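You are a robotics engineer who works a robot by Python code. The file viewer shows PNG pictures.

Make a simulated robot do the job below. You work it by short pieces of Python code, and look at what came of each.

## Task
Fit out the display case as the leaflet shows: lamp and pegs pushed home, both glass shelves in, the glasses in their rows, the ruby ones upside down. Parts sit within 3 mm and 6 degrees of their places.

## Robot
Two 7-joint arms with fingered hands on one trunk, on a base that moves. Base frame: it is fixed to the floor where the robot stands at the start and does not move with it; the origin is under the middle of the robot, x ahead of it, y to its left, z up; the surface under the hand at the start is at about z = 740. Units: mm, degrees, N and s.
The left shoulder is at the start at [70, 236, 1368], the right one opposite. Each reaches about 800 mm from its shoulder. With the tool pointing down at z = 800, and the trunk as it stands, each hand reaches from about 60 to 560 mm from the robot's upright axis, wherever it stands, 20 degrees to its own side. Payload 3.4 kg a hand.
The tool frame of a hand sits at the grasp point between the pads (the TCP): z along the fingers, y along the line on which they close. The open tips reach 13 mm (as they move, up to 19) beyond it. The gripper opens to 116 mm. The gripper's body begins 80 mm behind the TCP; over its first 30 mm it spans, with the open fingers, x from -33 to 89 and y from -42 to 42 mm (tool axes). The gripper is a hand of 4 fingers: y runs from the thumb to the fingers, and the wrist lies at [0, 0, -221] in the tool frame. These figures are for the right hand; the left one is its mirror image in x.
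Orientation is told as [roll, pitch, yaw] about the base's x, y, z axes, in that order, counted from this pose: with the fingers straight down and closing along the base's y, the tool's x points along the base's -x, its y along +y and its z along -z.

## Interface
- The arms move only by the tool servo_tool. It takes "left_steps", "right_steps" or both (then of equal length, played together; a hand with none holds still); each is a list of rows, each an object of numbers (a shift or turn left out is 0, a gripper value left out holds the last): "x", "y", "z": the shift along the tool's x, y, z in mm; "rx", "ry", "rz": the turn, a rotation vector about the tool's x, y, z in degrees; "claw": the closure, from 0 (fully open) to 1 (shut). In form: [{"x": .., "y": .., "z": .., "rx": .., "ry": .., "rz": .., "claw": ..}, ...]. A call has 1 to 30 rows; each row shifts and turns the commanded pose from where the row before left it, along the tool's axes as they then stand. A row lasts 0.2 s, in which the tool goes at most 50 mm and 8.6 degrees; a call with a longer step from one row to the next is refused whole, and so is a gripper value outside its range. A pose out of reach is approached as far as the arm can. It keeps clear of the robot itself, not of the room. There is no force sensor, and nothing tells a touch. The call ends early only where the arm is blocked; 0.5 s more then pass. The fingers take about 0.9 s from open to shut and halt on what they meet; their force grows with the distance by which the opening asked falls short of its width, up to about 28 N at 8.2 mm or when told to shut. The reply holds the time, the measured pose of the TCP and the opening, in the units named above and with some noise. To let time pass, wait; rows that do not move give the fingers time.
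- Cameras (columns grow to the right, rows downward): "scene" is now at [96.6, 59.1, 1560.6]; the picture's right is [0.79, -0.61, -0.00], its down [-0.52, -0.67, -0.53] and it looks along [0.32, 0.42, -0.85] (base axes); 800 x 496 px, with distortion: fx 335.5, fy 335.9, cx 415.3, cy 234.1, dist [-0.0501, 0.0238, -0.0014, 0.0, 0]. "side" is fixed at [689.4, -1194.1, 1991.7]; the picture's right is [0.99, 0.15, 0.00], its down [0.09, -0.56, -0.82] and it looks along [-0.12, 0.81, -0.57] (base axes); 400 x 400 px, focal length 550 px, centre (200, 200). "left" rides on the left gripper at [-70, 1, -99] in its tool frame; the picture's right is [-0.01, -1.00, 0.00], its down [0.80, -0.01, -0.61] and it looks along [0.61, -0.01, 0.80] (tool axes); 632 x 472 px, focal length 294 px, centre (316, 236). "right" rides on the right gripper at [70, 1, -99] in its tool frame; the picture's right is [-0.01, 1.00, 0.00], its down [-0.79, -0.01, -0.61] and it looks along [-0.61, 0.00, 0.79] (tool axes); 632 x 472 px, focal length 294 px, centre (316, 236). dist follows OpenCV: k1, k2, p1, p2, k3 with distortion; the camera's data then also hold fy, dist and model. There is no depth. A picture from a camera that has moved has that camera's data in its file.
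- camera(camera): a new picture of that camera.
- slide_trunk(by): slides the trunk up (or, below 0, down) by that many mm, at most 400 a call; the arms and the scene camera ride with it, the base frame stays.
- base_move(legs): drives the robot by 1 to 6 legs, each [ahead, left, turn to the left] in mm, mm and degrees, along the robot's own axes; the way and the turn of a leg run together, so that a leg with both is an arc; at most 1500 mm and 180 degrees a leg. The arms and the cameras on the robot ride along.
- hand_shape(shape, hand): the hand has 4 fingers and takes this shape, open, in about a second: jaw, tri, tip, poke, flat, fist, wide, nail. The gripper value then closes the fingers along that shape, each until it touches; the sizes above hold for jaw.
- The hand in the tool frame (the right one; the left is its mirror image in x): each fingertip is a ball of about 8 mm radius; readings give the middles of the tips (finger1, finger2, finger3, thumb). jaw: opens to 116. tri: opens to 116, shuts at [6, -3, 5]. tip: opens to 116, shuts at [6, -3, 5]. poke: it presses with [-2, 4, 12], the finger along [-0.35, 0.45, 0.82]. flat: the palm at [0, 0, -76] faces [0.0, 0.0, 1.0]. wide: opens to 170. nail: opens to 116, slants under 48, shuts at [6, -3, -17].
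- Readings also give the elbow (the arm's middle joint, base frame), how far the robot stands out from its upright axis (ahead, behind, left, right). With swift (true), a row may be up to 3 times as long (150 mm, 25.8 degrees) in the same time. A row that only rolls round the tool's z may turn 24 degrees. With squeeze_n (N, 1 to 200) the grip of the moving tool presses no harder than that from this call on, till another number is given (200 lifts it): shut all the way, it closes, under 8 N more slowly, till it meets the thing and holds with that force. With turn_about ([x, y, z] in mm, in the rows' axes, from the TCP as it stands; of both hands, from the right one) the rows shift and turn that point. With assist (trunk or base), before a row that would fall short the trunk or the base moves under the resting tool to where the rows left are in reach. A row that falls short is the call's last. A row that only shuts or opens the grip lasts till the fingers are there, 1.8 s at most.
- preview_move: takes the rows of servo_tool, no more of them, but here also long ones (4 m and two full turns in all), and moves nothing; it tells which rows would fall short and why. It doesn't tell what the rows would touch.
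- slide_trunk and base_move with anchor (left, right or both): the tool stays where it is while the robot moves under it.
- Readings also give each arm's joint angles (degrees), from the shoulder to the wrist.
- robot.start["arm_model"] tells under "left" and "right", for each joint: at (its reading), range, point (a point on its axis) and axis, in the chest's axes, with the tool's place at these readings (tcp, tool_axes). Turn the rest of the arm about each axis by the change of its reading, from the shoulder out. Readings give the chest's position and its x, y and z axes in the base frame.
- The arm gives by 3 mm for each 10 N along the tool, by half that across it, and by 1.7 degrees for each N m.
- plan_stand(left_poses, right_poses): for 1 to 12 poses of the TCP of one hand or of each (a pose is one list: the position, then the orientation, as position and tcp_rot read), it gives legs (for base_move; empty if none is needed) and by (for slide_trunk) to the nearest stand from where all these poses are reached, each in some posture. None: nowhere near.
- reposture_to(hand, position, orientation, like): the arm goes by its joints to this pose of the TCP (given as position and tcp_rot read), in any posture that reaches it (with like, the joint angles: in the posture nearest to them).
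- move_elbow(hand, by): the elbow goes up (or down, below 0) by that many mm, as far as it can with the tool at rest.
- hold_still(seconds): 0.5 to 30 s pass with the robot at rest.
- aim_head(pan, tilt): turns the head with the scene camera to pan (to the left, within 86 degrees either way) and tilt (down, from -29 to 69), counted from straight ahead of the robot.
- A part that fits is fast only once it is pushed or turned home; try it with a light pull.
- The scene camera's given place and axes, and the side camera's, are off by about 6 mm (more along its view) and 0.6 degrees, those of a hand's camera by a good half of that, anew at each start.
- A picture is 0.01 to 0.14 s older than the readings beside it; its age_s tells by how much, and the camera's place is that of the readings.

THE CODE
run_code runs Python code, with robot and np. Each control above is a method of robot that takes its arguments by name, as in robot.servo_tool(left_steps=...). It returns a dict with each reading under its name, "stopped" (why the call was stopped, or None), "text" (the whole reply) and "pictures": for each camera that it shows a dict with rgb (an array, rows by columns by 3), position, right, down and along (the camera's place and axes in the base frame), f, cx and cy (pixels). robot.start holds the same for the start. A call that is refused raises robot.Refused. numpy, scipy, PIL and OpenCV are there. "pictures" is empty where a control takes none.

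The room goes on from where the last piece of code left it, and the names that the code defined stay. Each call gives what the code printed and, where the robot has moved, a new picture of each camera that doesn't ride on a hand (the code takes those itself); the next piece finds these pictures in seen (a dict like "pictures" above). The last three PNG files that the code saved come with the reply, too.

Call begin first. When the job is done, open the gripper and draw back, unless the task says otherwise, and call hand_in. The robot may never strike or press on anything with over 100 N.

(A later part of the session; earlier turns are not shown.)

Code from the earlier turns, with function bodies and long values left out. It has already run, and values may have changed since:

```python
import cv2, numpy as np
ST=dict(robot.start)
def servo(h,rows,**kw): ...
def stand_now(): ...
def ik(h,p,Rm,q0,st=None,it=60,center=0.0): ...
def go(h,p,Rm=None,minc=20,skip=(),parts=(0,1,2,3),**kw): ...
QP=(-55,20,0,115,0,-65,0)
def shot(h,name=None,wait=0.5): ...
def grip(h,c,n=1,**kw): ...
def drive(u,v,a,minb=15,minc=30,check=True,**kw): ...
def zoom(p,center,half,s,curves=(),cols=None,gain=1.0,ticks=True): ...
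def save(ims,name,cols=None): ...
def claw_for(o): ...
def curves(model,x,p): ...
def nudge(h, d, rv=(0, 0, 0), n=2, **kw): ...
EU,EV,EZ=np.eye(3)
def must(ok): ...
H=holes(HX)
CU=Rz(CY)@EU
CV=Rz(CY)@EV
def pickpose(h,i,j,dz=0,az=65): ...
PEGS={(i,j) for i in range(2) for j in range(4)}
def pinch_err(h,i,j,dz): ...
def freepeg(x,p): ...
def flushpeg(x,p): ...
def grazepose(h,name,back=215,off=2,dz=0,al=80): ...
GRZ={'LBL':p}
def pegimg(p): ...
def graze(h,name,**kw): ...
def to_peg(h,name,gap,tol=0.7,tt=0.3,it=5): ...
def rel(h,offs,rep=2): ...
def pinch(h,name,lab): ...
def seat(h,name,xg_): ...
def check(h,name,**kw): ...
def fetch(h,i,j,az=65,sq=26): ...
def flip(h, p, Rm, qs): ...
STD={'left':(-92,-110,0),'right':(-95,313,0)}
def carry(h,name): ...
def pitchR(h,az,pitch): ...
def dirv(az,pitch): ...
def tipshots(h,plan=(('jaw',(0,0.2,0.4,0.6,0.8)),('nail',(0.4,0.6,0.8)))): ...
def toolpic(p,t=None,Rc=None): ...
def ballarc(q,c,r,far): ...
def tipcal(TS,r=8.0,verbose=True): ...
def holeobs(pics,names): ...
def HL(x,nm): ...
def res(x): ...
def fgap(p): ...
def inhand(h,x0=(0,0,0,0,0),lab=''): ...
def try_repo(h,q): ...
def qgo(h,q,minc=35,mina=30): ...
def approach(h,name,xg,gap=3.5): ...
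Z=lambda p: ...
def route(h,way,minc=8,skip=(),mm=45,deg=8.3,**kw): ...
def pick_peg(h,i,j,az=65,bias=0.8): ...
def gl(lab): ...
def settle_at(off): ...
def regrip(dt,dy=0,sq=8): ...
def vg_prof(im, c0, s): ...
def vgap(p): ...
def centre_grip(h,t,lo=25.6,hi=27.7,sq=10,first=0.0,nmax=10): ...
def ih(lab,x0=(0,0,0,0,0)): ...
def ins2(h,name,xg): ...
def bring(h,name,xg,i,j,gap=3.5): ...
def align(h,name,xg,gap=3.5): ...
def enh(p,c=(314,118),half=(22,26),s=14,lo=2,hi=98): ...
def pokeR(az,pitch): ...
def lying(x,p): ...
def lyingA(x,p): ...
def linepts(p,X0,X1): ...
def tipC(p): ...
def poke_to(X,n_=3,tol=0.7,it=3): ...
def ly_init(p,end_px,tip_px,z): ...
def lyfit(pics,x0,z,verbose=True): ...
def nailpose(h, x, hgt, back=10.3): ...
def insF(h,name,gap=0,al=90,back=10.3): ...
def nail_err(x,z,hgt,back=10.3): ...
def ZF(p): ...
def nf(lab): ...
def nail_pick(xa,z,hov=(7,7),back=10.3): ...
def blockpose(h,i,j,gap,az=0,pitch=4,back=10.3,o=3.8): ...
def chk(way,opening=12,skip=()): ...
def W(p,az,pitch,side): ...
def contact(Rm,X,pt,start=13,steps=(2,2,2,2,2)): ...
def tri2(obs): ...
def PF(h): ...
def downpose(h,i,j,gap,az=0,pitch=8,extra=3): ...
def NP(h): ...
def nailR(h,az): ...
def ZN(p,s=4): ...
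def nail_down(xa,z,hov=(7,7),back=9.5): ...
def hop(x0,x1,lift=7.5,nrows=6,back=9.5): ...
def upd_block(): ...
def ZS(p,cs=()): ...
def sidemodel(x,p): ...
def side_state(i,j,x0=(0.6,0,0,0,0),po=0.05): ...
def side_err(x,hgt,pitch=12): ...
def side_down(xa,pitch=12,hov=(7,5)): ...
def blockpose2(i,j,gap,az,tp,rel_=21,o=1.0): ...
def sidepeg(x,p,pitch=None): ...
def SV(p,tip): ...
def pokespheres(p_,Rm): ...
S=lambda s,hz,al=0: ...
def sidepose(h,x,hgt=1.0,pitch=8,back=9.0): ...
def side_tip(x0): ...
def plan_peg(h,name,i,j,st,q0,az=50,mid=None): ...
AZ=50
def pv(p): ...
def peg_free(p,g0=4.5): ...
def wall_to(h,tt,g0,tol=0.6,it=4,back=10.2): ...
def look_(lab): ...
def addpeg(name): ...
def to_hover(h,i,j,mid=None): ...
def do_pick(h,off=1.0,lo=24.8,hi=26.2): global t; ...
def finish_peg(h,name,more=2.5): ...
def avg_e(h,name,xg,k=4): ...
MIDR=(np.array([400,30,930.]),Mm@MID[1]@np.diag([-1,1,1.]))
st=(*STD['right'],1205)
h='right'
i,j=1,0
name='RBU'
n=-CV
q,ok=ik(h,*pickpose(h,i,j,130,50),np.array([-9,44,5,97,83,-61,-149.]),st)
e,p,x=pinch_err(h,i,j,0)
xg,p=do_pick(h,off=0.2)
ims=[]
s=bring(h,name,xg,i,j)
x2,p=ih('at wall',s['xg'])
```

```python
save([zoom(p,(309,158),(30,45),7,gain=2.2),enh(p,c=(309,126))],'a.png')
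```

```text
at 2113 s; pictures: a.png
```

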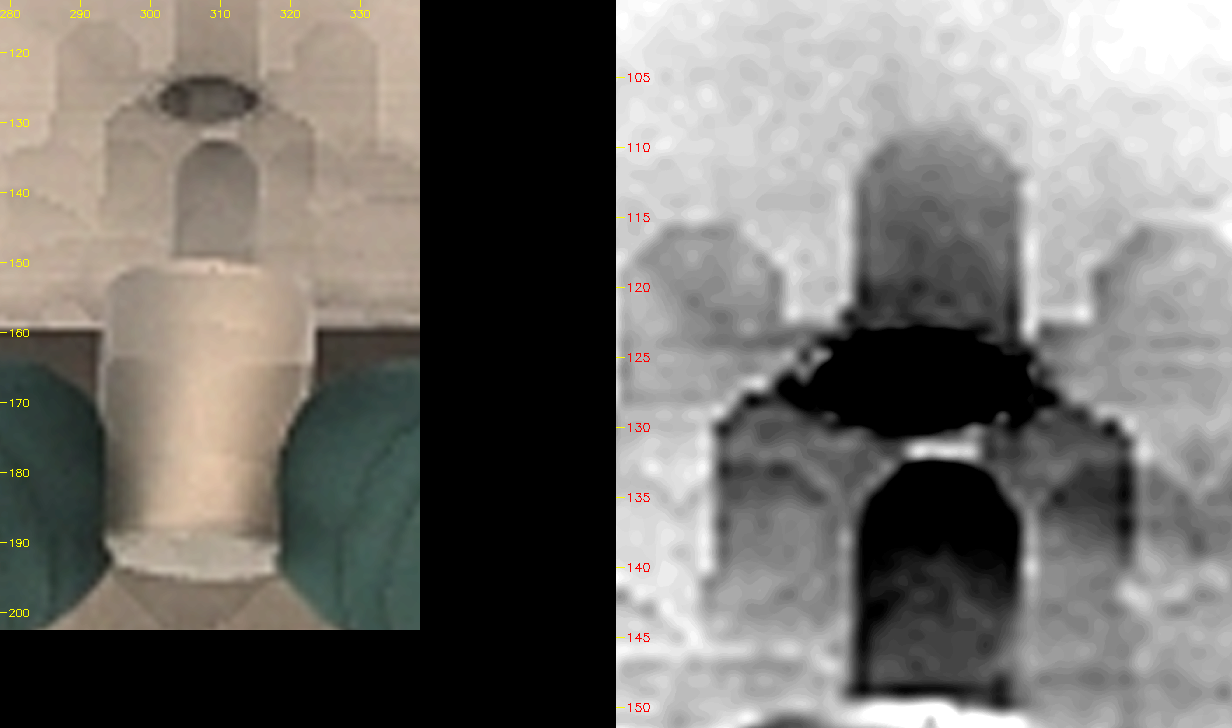

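```python
def look_(lab):
    p=shot(h,wait=0); print(lab,pv(p),'vgap %.1f'%vgap(p)[0]); ims.append(zoom(p,(309,167),(26,38),6,gain=2.0)); return p
ims=[]; e=s['e']; b=e[0]*CU+e[1]*EZ; g=e[2]
rel(h,[b,b+g*n,b+(g+2)*n,b+(g+4.2)*n,b+(g+4.2)*n],rep=1); p=look_('pushed'); save([zoom(p,(309,157),(30,45),8,gain=2.2)],'a.png')
```

```text
pushed [ -0.94   0.78 -16.74] vgap 25.5
at 2114 s; pictures: scene, side, a.png
```

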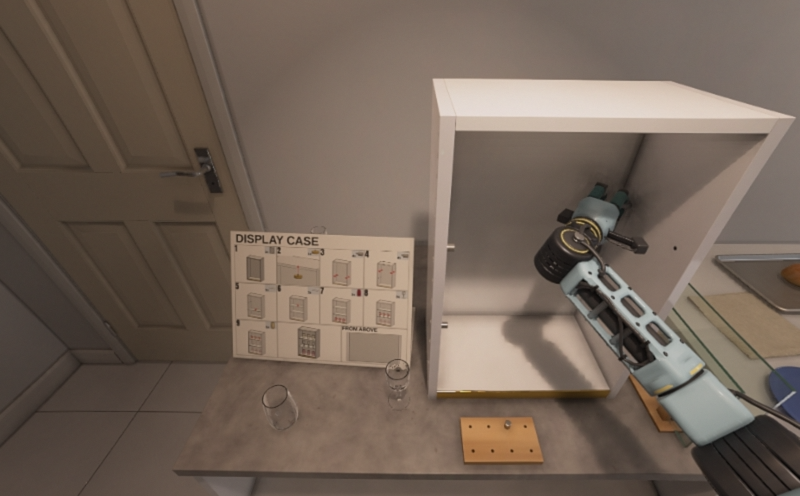

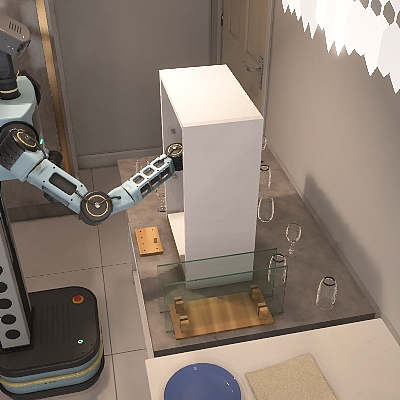

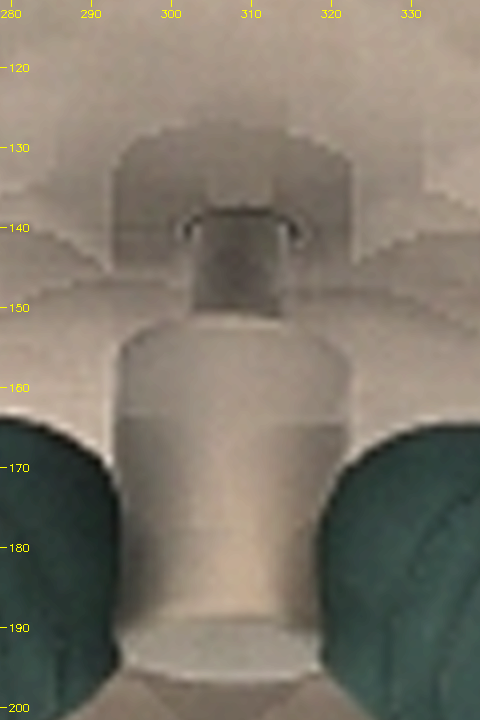

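```python
ims=[]; rel(h,[-0.7*EZ+0.4*CU],rep=1); grip(h,1,n=2,squeeze_n=24); p=look_('24N')
rel(h,[2.5*n,4.5*n,4.5*n+0.7*EZ,4.5*n-0.7*EZ,4.5*n],rep=1); p=look_('pushed')
if vgap(p)[0]>21.0: rel(h,[2*n,3*n+1.0*EZ,3*n+1.0*EZ,3*n-1.0*EZ,3*n-1.0*EZ,3*n+0.7*CU,3*n+0.7*CU,3*n],rep=1); p=look_('pushed')
save(ims,'a.png')
```

```text
24N [ -0.96  -0.16 -16.  ] vgap 23.2
pushed [ -0.6   -1.33 -14.26] vgap 22.1
pushed [ -0.26  -1.79 -11.22] vgap 21.6
at 2119 s; pictures: scene, side, a.png
```

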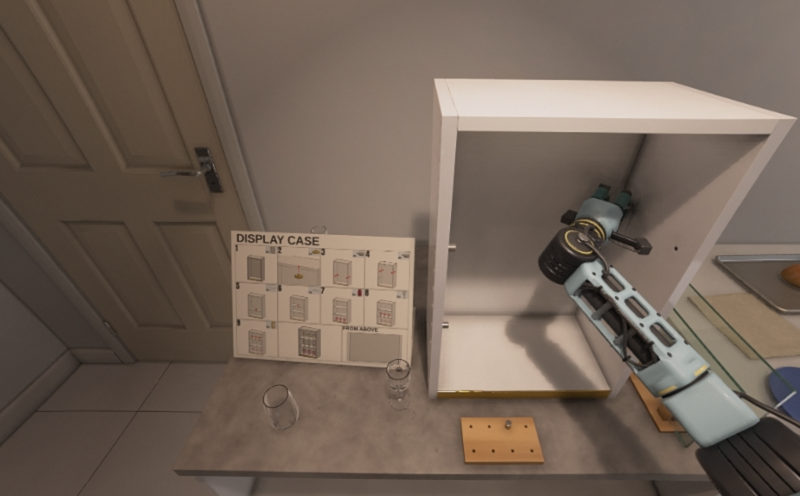

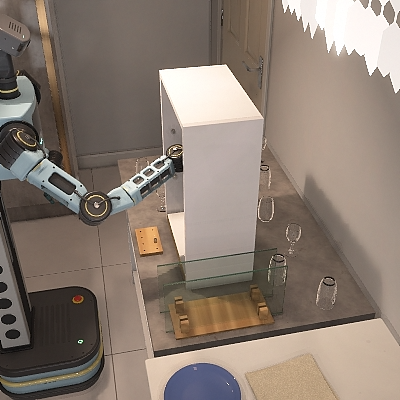

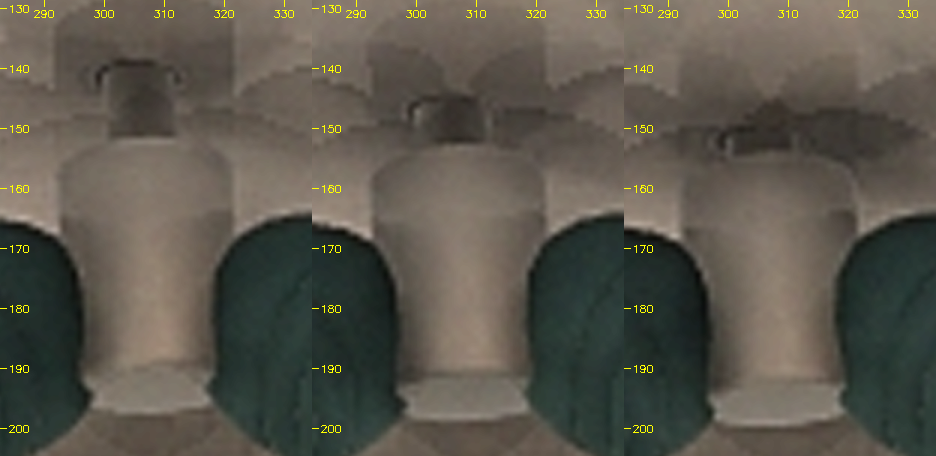

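```python
ims=[]; c=1.0*EZ
rel(h,[1*n+c,2*n+c+0.8*EZ,2*n+c+0.8*EZ,2*n+c-0.8*EZ,2*n+c-0.8*EZ,2*n+c-0.7*CU,2*n+c-0.7*CU,2*n+c],rep=1); p=look_('pushed')
save(ims,'a.png'); must(vgap(p)[0]>19.5)
p=finish_peg(h,name,2.0); ims[-1]=np.clip(ims[-1]*1.6,0,255).astype(np.uint8); save(ims,'a.png')
```

```text
pushed [-0.47 -0.6  -8.5 ] vgap 21.8
more [-0.23 -0.15 -7.23] vgap 20.9
eased [-0.39 -0.31 -7.64] vgap 21.5
open [ -1.22   0.74 -10.33] vgap 21.4
at 2135 s; pictures: scene, side, a.png
```

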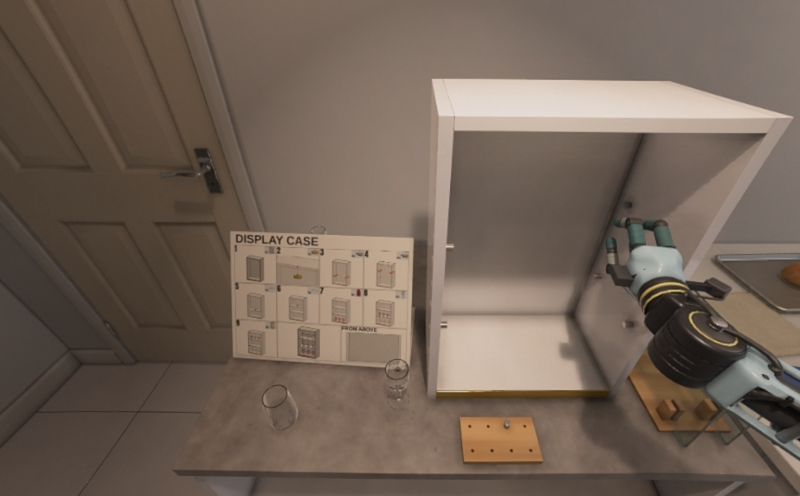

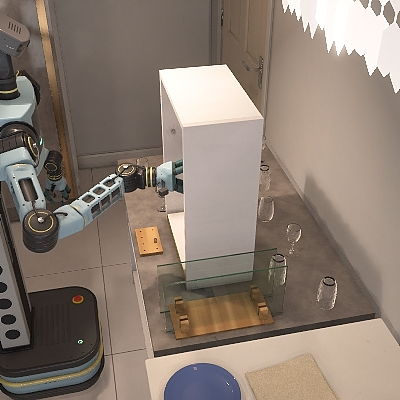

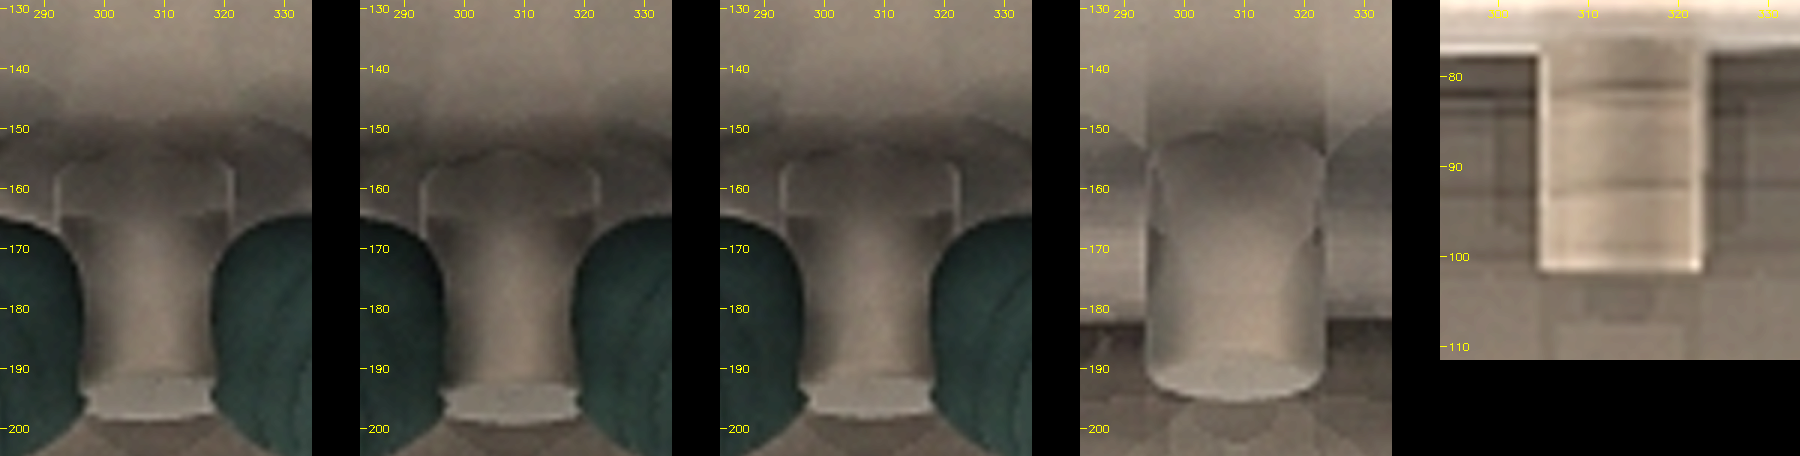

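```python
z1=zoom(GRZ['RBU'],H['RBU']+7*CV,(20,20),12,gain=1.2)
i,j=1,1; name='RFU'; ims=[]
to_hover(h,i,j); print(ST['right_joint angles'])
xg,p=do_pick(h,off=-0.6); save([z1]+[np.clip(im*1.3,0,255).astype(np.uint8) for im in ims],'a.png')
```

```text
[2.8, 54.9, -24.4, 117.2, 64.0, -44.8, -109.6]
[ -1.68  -2.11 -15.48] [-1.15 -0.71  1.09]
 err [0.7  0.12 0.72] [-1.1  -0.57  0.48]
 try 0 dt 0.0 pre y,n [0.57 1.17] vgap 27.5 mid 0.7 half 12.1 open 5.5
 try 1 dt -0.45 pre y,n [-0.21 -0.1 ] vgap 24.2 mid -2.3 half 11.35 open 12.6
 try 2 dt 0.45 pre y,n [-1.22  0.38] vgap 29.4 mid 0.1 half 11.75 open 6.8
 try 3 dt -0.45 pre y,n [0.19 0.76] vgap 28.3 mid 3.4 half 11.7 open 4.7
 try 4 dt -0.45 pre y,n [0.85 0.78] vgap 24.7 mid -0.5 half 12.0 open 5.7
 try 5 dt 0.45 pre y,n [-0.43 -0.04] vgap 25.5 mid -0.9 half 10.95 open 6.5
   closed t 2177.7 vgap 25.7 mid -0.9 half 10.95 xg [ 2.39 -0.59  0.3   4.17 -0.48]
   lifted t 2179.2 vgap 25.1 mid -1.1 half 10.95 xg [-0.95 -0.48 -0.84 -1.49 -0.03]
at 2179 s; pictures: scene, side, a.png
```

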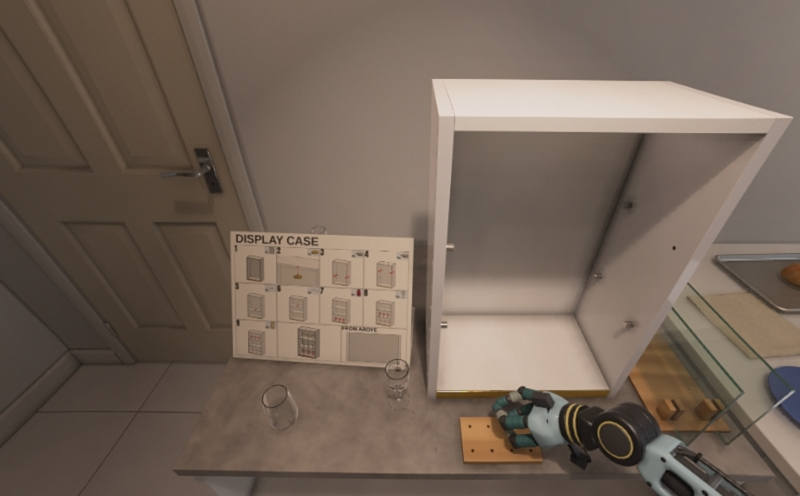

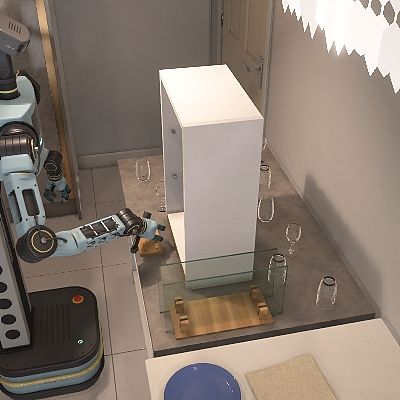

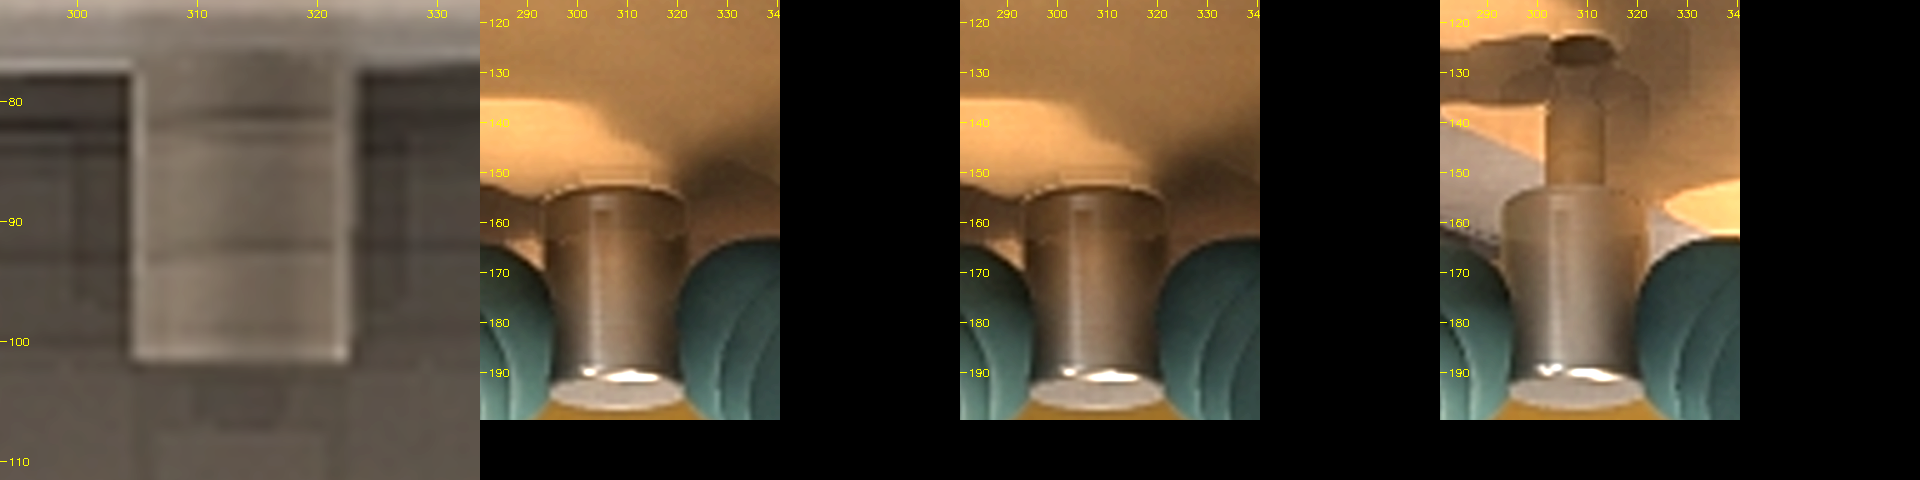

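```python
ims=[]; ih('now',xg); rel(h,[(0,0,2),(0,0,0),(0,0,2),(0,0,0),(0,0,2),(0,0,0)],rep=2); x2,p=ih('after 3 s',xg); ih('again',xg); save([np.clip(im*1.3,0,255).astype(np.uint8) for im in ims],'a.png')
```

```text
now t 2179.2 vgap 25.3 mid -1.1 half 10.95 xg [-0.73 -0.54 -0.77 -1.42  0.22]
   after 3 s t 2181.8 vgap 25.9 mid -1.5 half 10.95 xg [-0.98 -0.51 -0.84 -1.77  0.15]
   again t 2181.8 vgap 25.5 mid -1.4 half 10.95 xg [-0.89 -0.5  -0.81 -1.54 -0.07]
at 2182 s; pictures: scene, side, a.png
```

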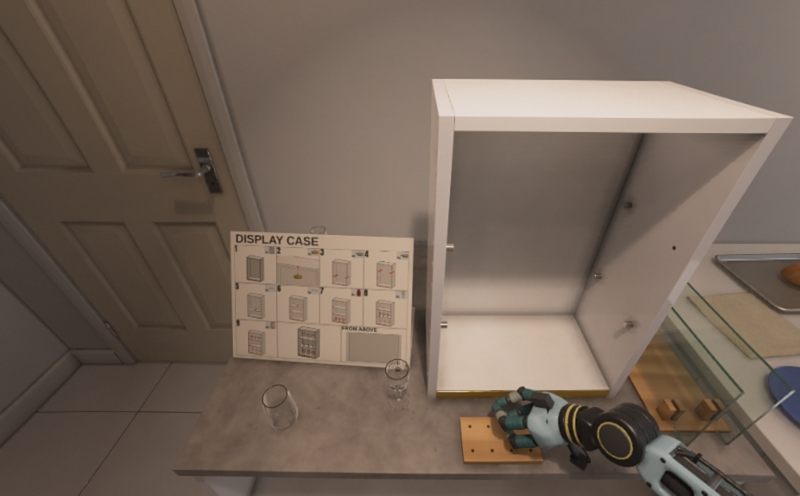

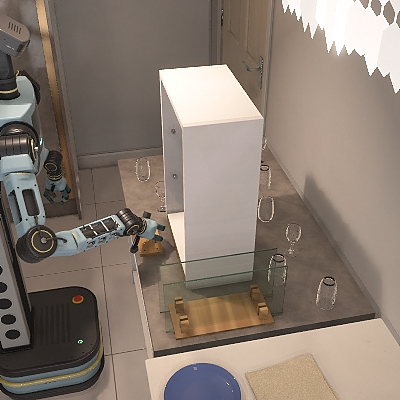

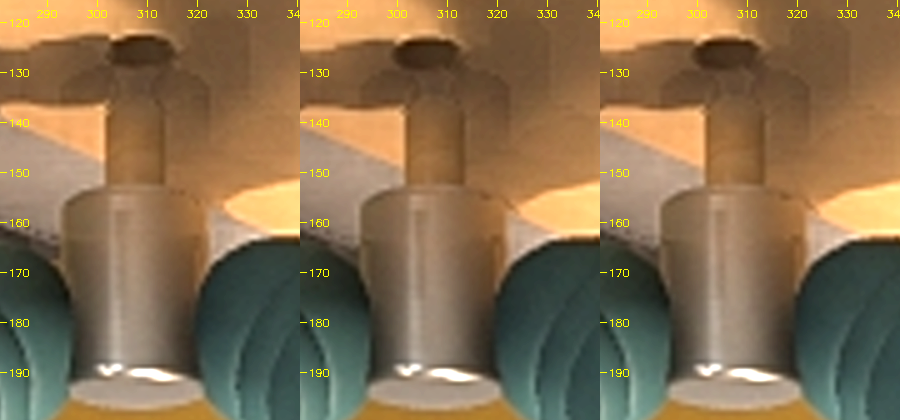

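```python
ims=[]; PEGS.discard((i,j)); upd_block(); xg[0]=0.4; xg[2]=-0.3; xg[3]=-0.7
s=bring(h,name,xg,i,j); x2,p=ih('at wall',s['xg']); save([zoom(p,(309,158),(30,45),7,gain=1.6),enh(p,c=(309,126))],'a.png'); print(s['cm'],pv(p))
```

```text
e(t,z,n) [ 1.87 -0.44 11.05] tilt z 0.4 xg [ 0.4  -0.59 -0.21 -0.7  -0.05] corr z,n [-0.21  0.47] vgap 25.8
 e(t,z,n) [-0.34  0.07  3.36] tilt z -0.4 xg [ 0.4  -0.73 -0.15 -0.7   0.65] corr z,n [-0.21  1.07] vgap 20.3
   at wall t 2187.6 vgap 20.0 mid 1.1 half 10.95 xg [ 0.61 -0.57 -0.49 -5.68  0.19]
[-0.21  0.77] [  0.19  -0.89 -21.44]
at 2188 s; pictures: scene, side, a.png
```

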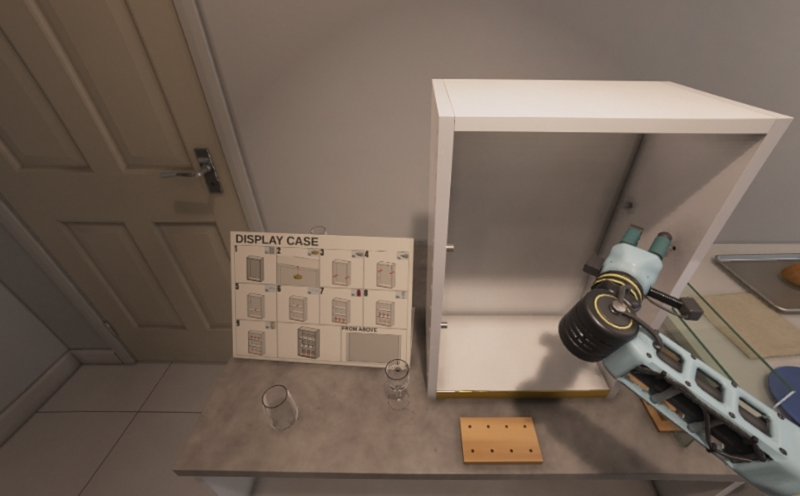

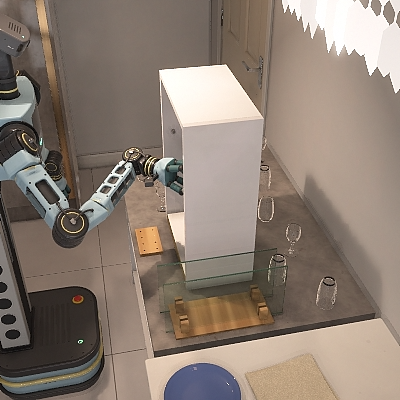

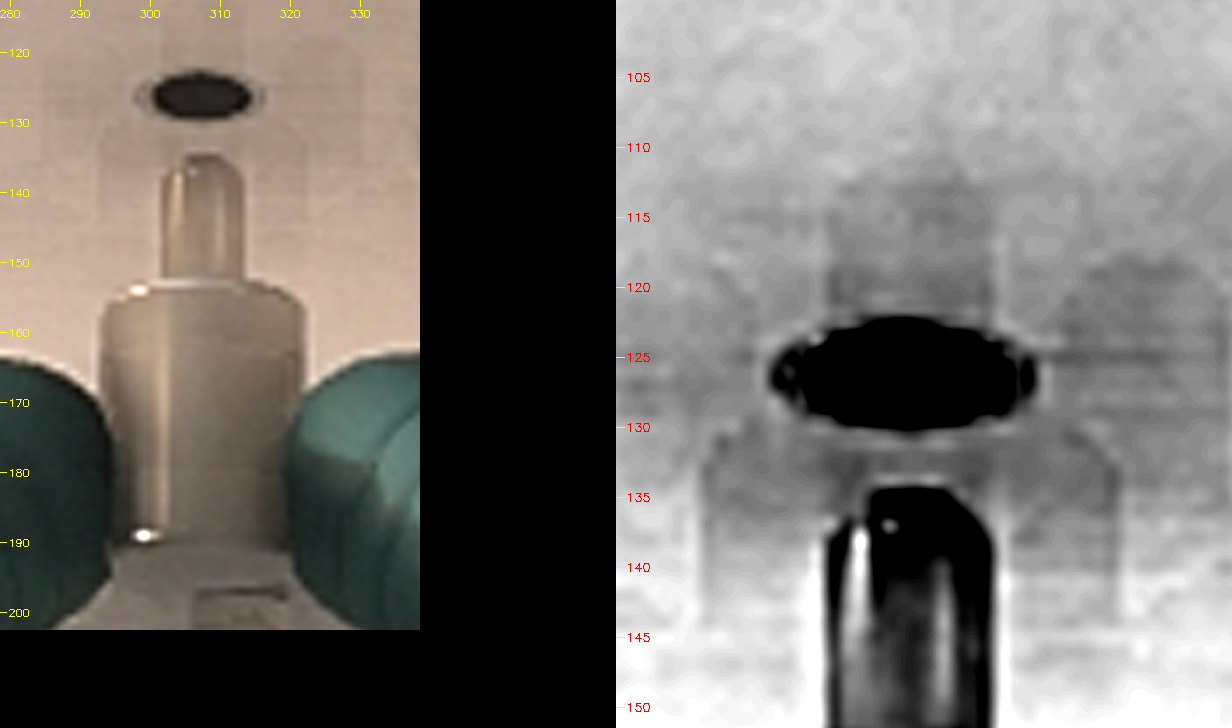

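```python
def look_(lab):
    p=shot(h,wait=0); print(lab,pv(p),'vgap %.1f'%vgap(p)[0]); ims.append(zoom(p,(309,167),(26,38),6,gain=1.5)); return p
ims=[]; e=s['e']; b=e[0]*CU+e[1]*EZ; g=e[2]
rel(h,[b,b+g*n,b+(g+2)*n,b+(g+4.2)*n,b+(g+4.2)*n],rep=1); p=look_('pushed'); save([zoom(p,(309,157),(30,45),8,gain=1.6)],'a.png')
```

```text
pushed [  0.4    1.11 -15.81] vgap 25.8
at 2189 s; pictures: scene, side, a.png
```

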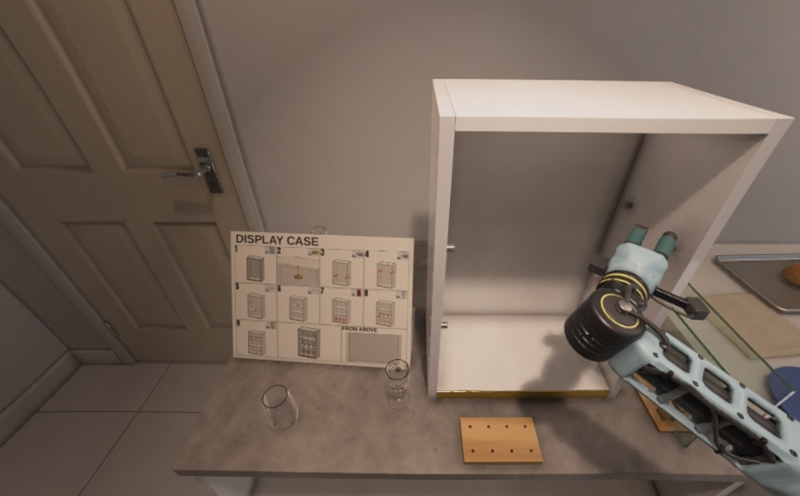

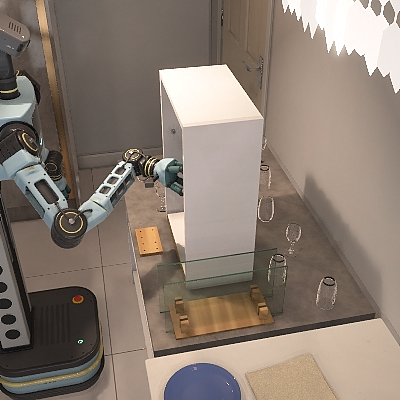

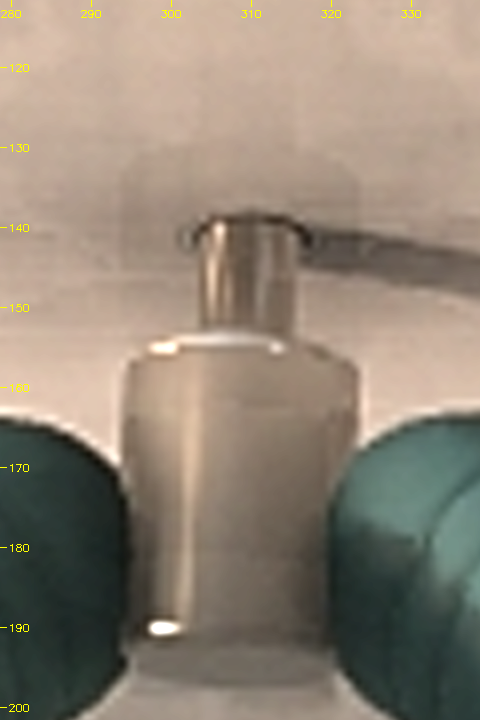

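```python
ims=[]; rel(h,[-0.7*EZ],rep=1); grip(h,1,n=2,squeeze_n=24); p=look_('24N')
rel(h,[2.5*n,4.5*n,4.5*n+0.7*EZ,4.5*n-0.7*EZ,4.5*n],rep=1); p=look_('pushed')
save(ims,'a.png')
```

```text
24N [ -1.03   0.51 -14.93] vgap 21.5
pushed [  0.23   0.21 -12.61] vgap 21.7
at 2191 s; pictures: scene, side, a.png
```

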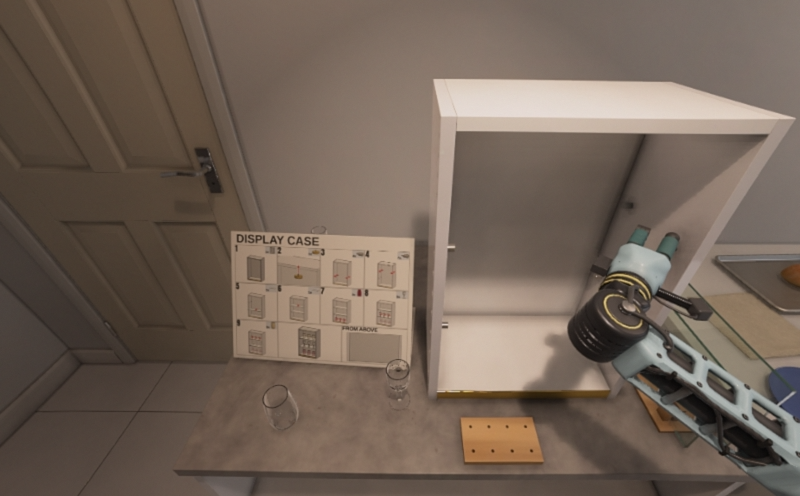

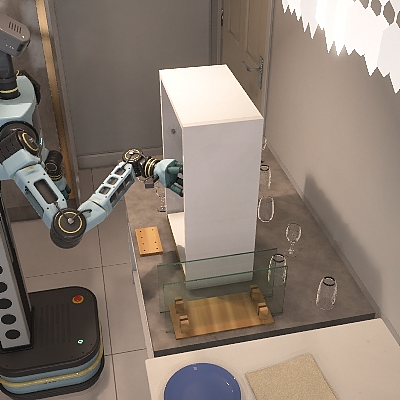

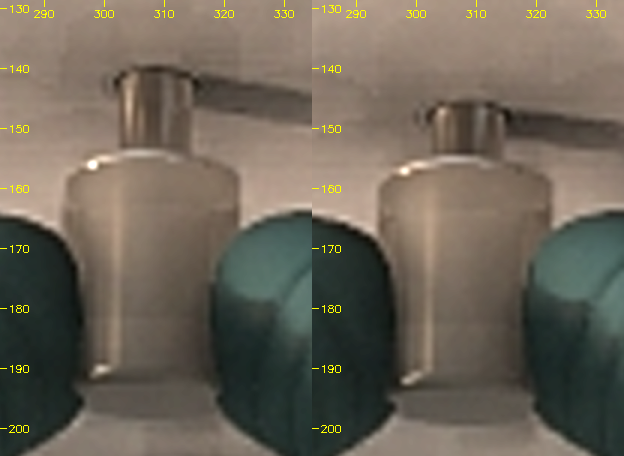

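```python
ims=[]; rel(h,[-1.5*n],rep=2); grip(h,claw_for(22),n=3,squeeze_n=200); nudge(h,-3.5*n,n=2)
x,p=wall_to(h,0.3,4.5,back=11.0); ims=[zoom(p,(309,167),(26,38),6,curves(freepeg,x,p),gain=1.5)]
servo(h,[{'claw':claw_for(15.5)},{}]); grip(h,1,n=2,squeeze_n=10); look_('10N'); save(ims,'a.png')
```

```text
e [ 0.1  0.6 -0.9] peg [ 0.02  0.9   0.47  4.82  0.46 -1.99]
 e [ 0.71 -0.53 -0.58] peg [ -0.01   1.47  -0.2    5.29 -11.31  -0.44]
 e [-0.55  1.37  0.22] peg [ 0.01  0.88  0.01  4.93 -0.29 -1.85]
 e [-0.35  0.32 -3.39] peg [ 0.   -1.41 -0.04  4.92  4.39 -1.55]
10N [  0.49   1.67 -16.53] vgap 27.4
at 2200 s; pictures: scene, side, a.png
```

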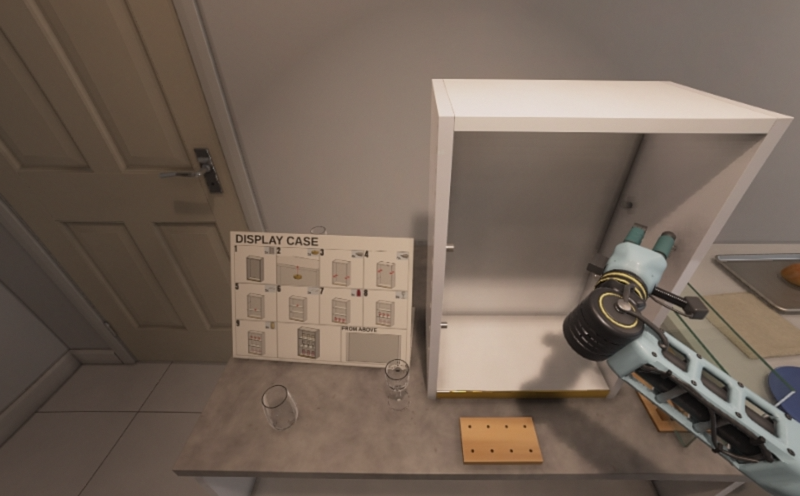

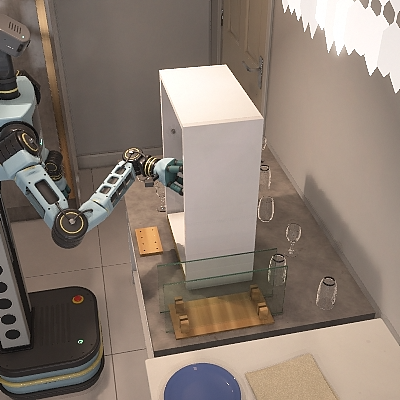

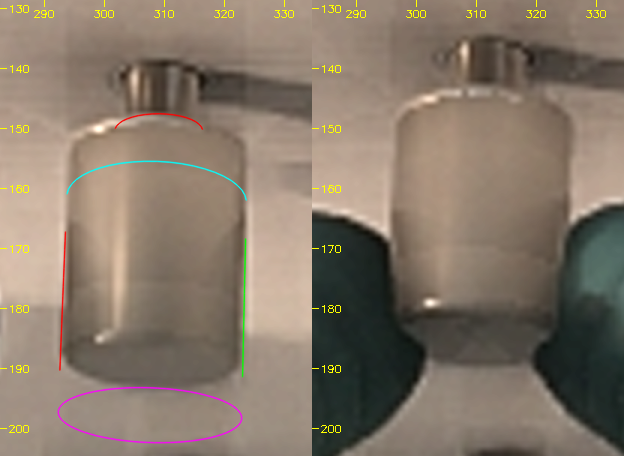

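```python
ims=[]; grip(h,claw_for(21),n=3,squeeze_n=200); look_('open'); nudge(h,1.6*n-1.0*EZ-0.4*CU,n=2); look_('moved')
servo(h,[{'claw':claw_for(15.5)},{}]); grip(h,1,n=2,squeeze_n=10); look_('10N'); save(ims,'a.png')
```

```text
open [  0.15   1.84 -17.3 ] vgap 15.0
moved [ -1.55   1.06 -16.09] vgap 18.7
10N [ -1.51   1.16 -16.48] vgap 23.4
at 2205 s; pictures: scene, side, a.png
```

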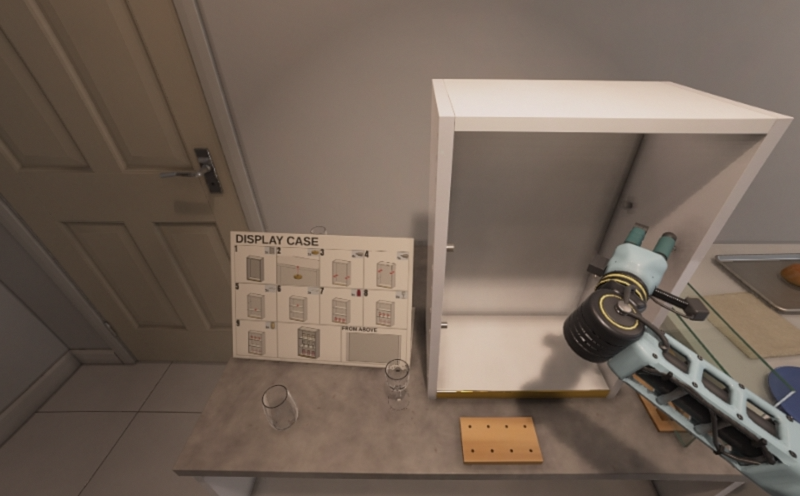

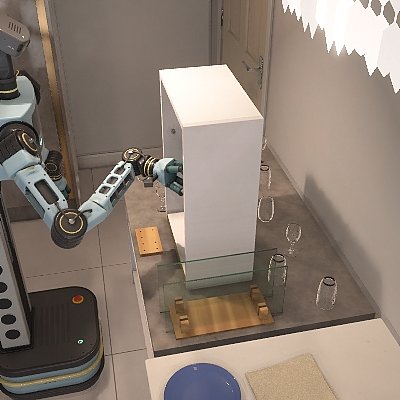

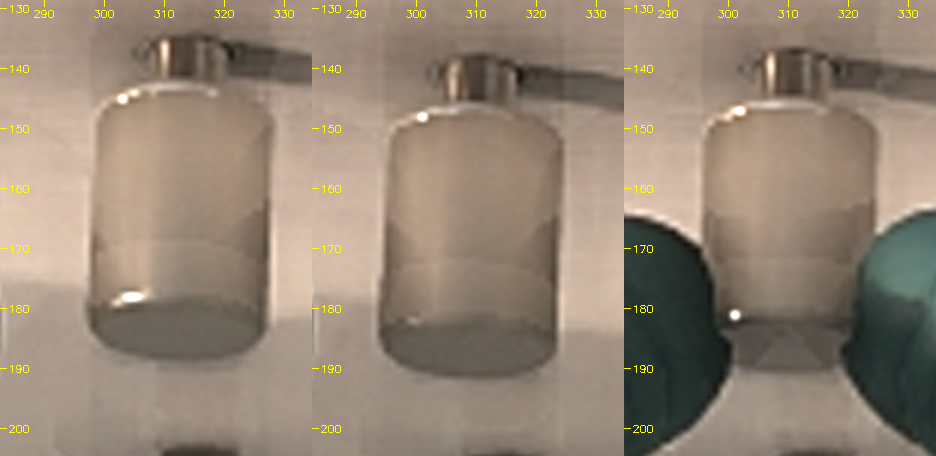

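```python
ims=[]; grip(h,claw_for(21),n=3,squeeze_n=200); nudge(h,0.9*n-0.3*EZ+0.7*CU,n=2); look_('moved')
servo(h,[{'claw':claw_for(15.5)},{}]); grip(h,1,n=2,squeeze_n=10); look_('10N'); save(ims,'a.png')
```

```text
moved [ -2.04   0.78 -15.95] vgap 18.7
10N [ -1.86   0.82 -15.35] vgap 27.8
at 2210 s; pictures: scene, side, a.png
```

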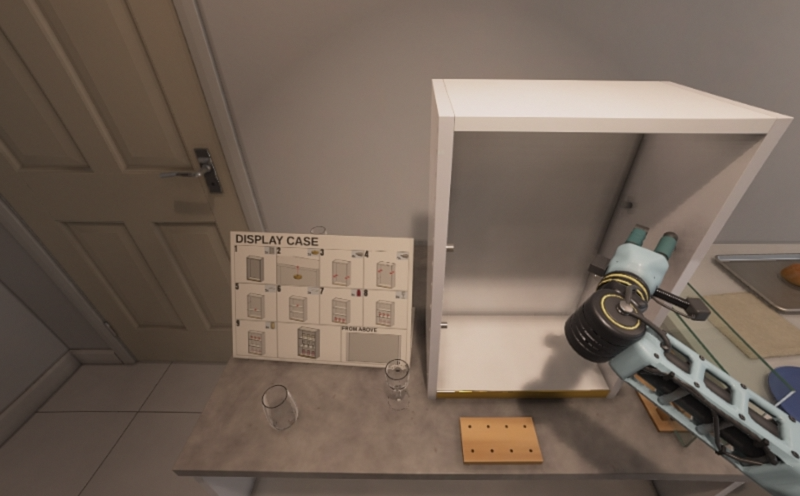

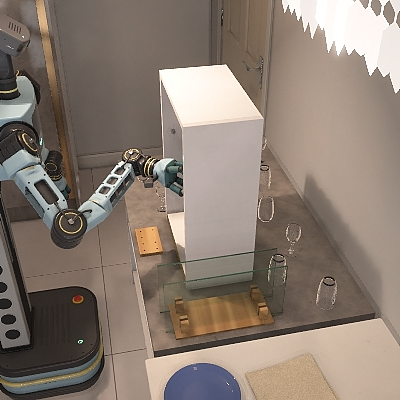

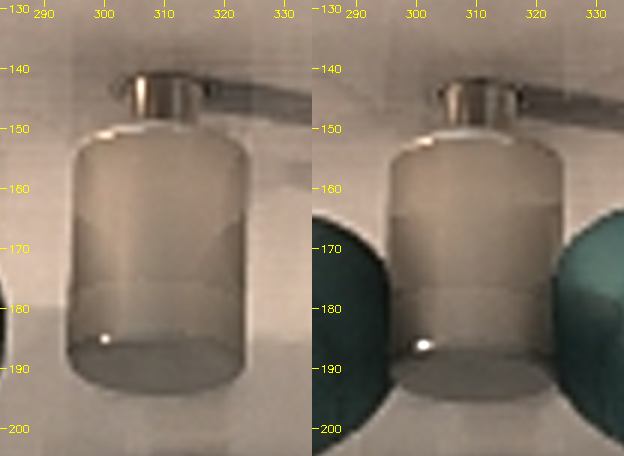

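```python
ims=[]; grip(h,1,n=2,squeeze_n=26); c=0.5*CU
rel(h,[2*n,4*n+c,6*n+c,6*n+c+0.9*EZ,6*n+c+0.9*EZ,6*n+c-0.9*EZ,6*n+c-0.9*EZ,6*n+c],rep=1); p=look_('pushed')
rel(h,[2*n,2*n+0.7*CU,2*n+0.7*CU,2*n+0.9*EZ,2*n+0.9*EZ,2*n-0.9*EZ,2*n-0.9*EZ,2*n],rep=1); p=look_('pushed'); save(ims,'a.png')
```

```text
pushed [  0.06   1.59 -13.84] vgap 22.8
pushed [  0.21   0.73 -12.05] vgap 23.3
at 2214 s; pictures: scene, side, a.png
```

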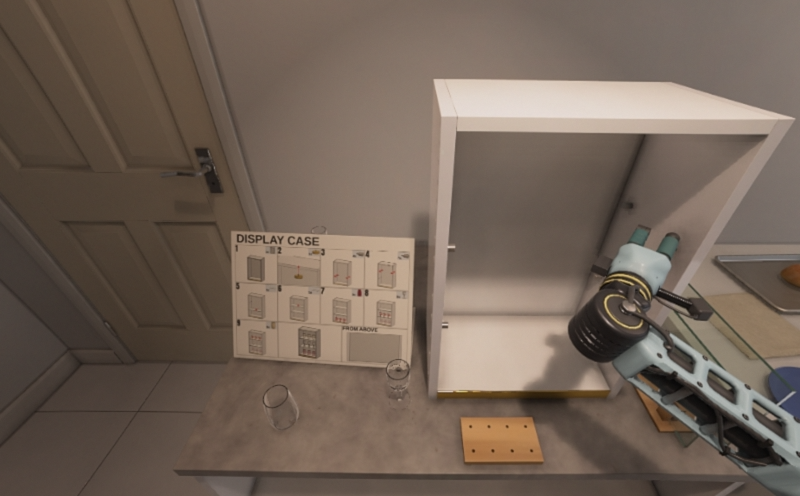

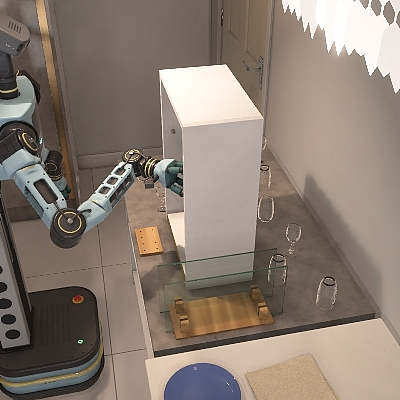

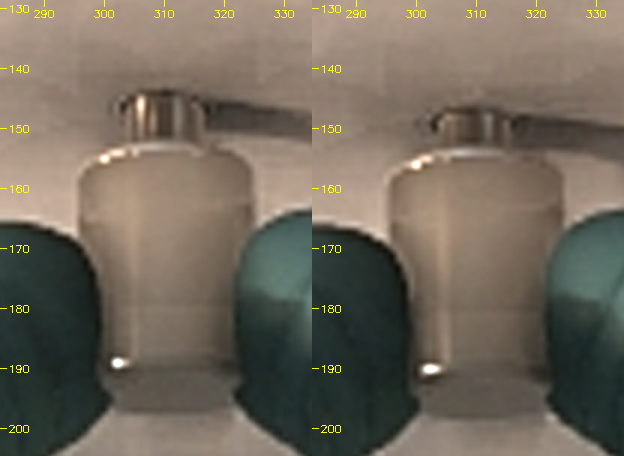

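```python
ims=[]; c=0.8*CU
rel(h,[1*n+c,2*n+c+0.9*EZ,2*n+c+0.9*EZ,2*n+c-0.9*EZ,2*n+c-0.9*EZ,2*n+c+0.7*CU,2*n+c+0.7*CU,2*n+c],rep=1); p=look_('pushed'); save(ims,'a.png')
```

```text
pushed [ 0.97  1.2  -8.79] vgap 22.9
at 2216 s; pictures: scene, side, a.png
```

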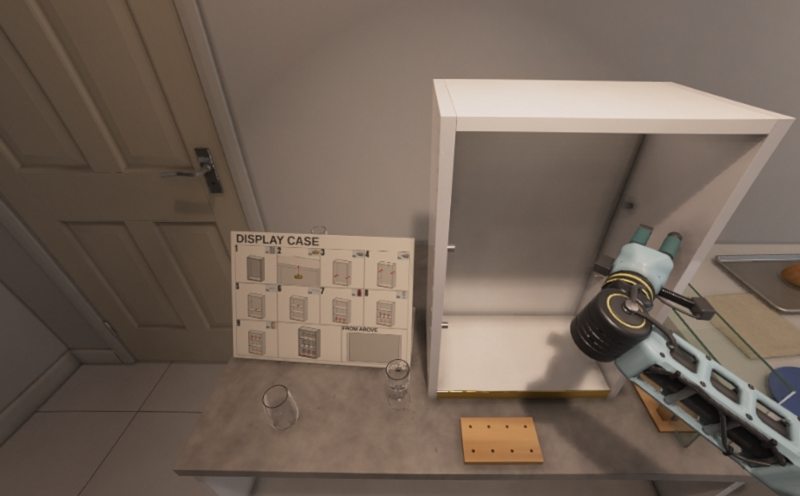

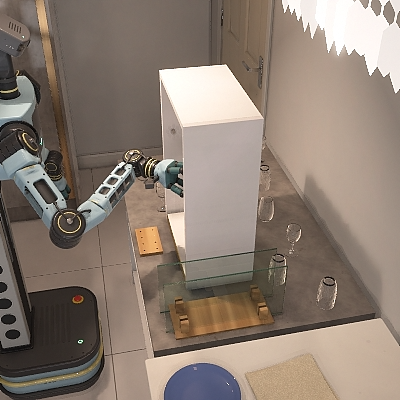

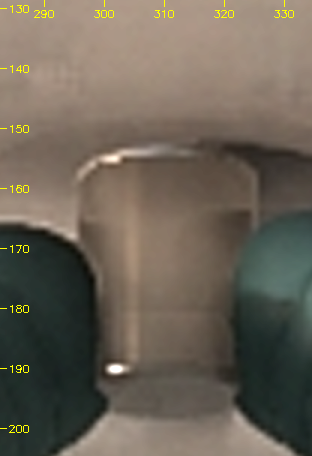

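```python
ims=[]; p=finish_peg(h,name,2.0); ims[-1]=np.clip(ims[-1]*1.3,0,255).astype(np.uint8); save(ims,'a.png')
```

```text
more [ 1.41  0.98 -8.03] vgap 23.5
eased [ 0.92  0.72 -8.26] vgap 22.5
open [ 1.5  -0.25 -9.34] vgap 18.9
at 2230 s; pictures: scene, side, a.png
```

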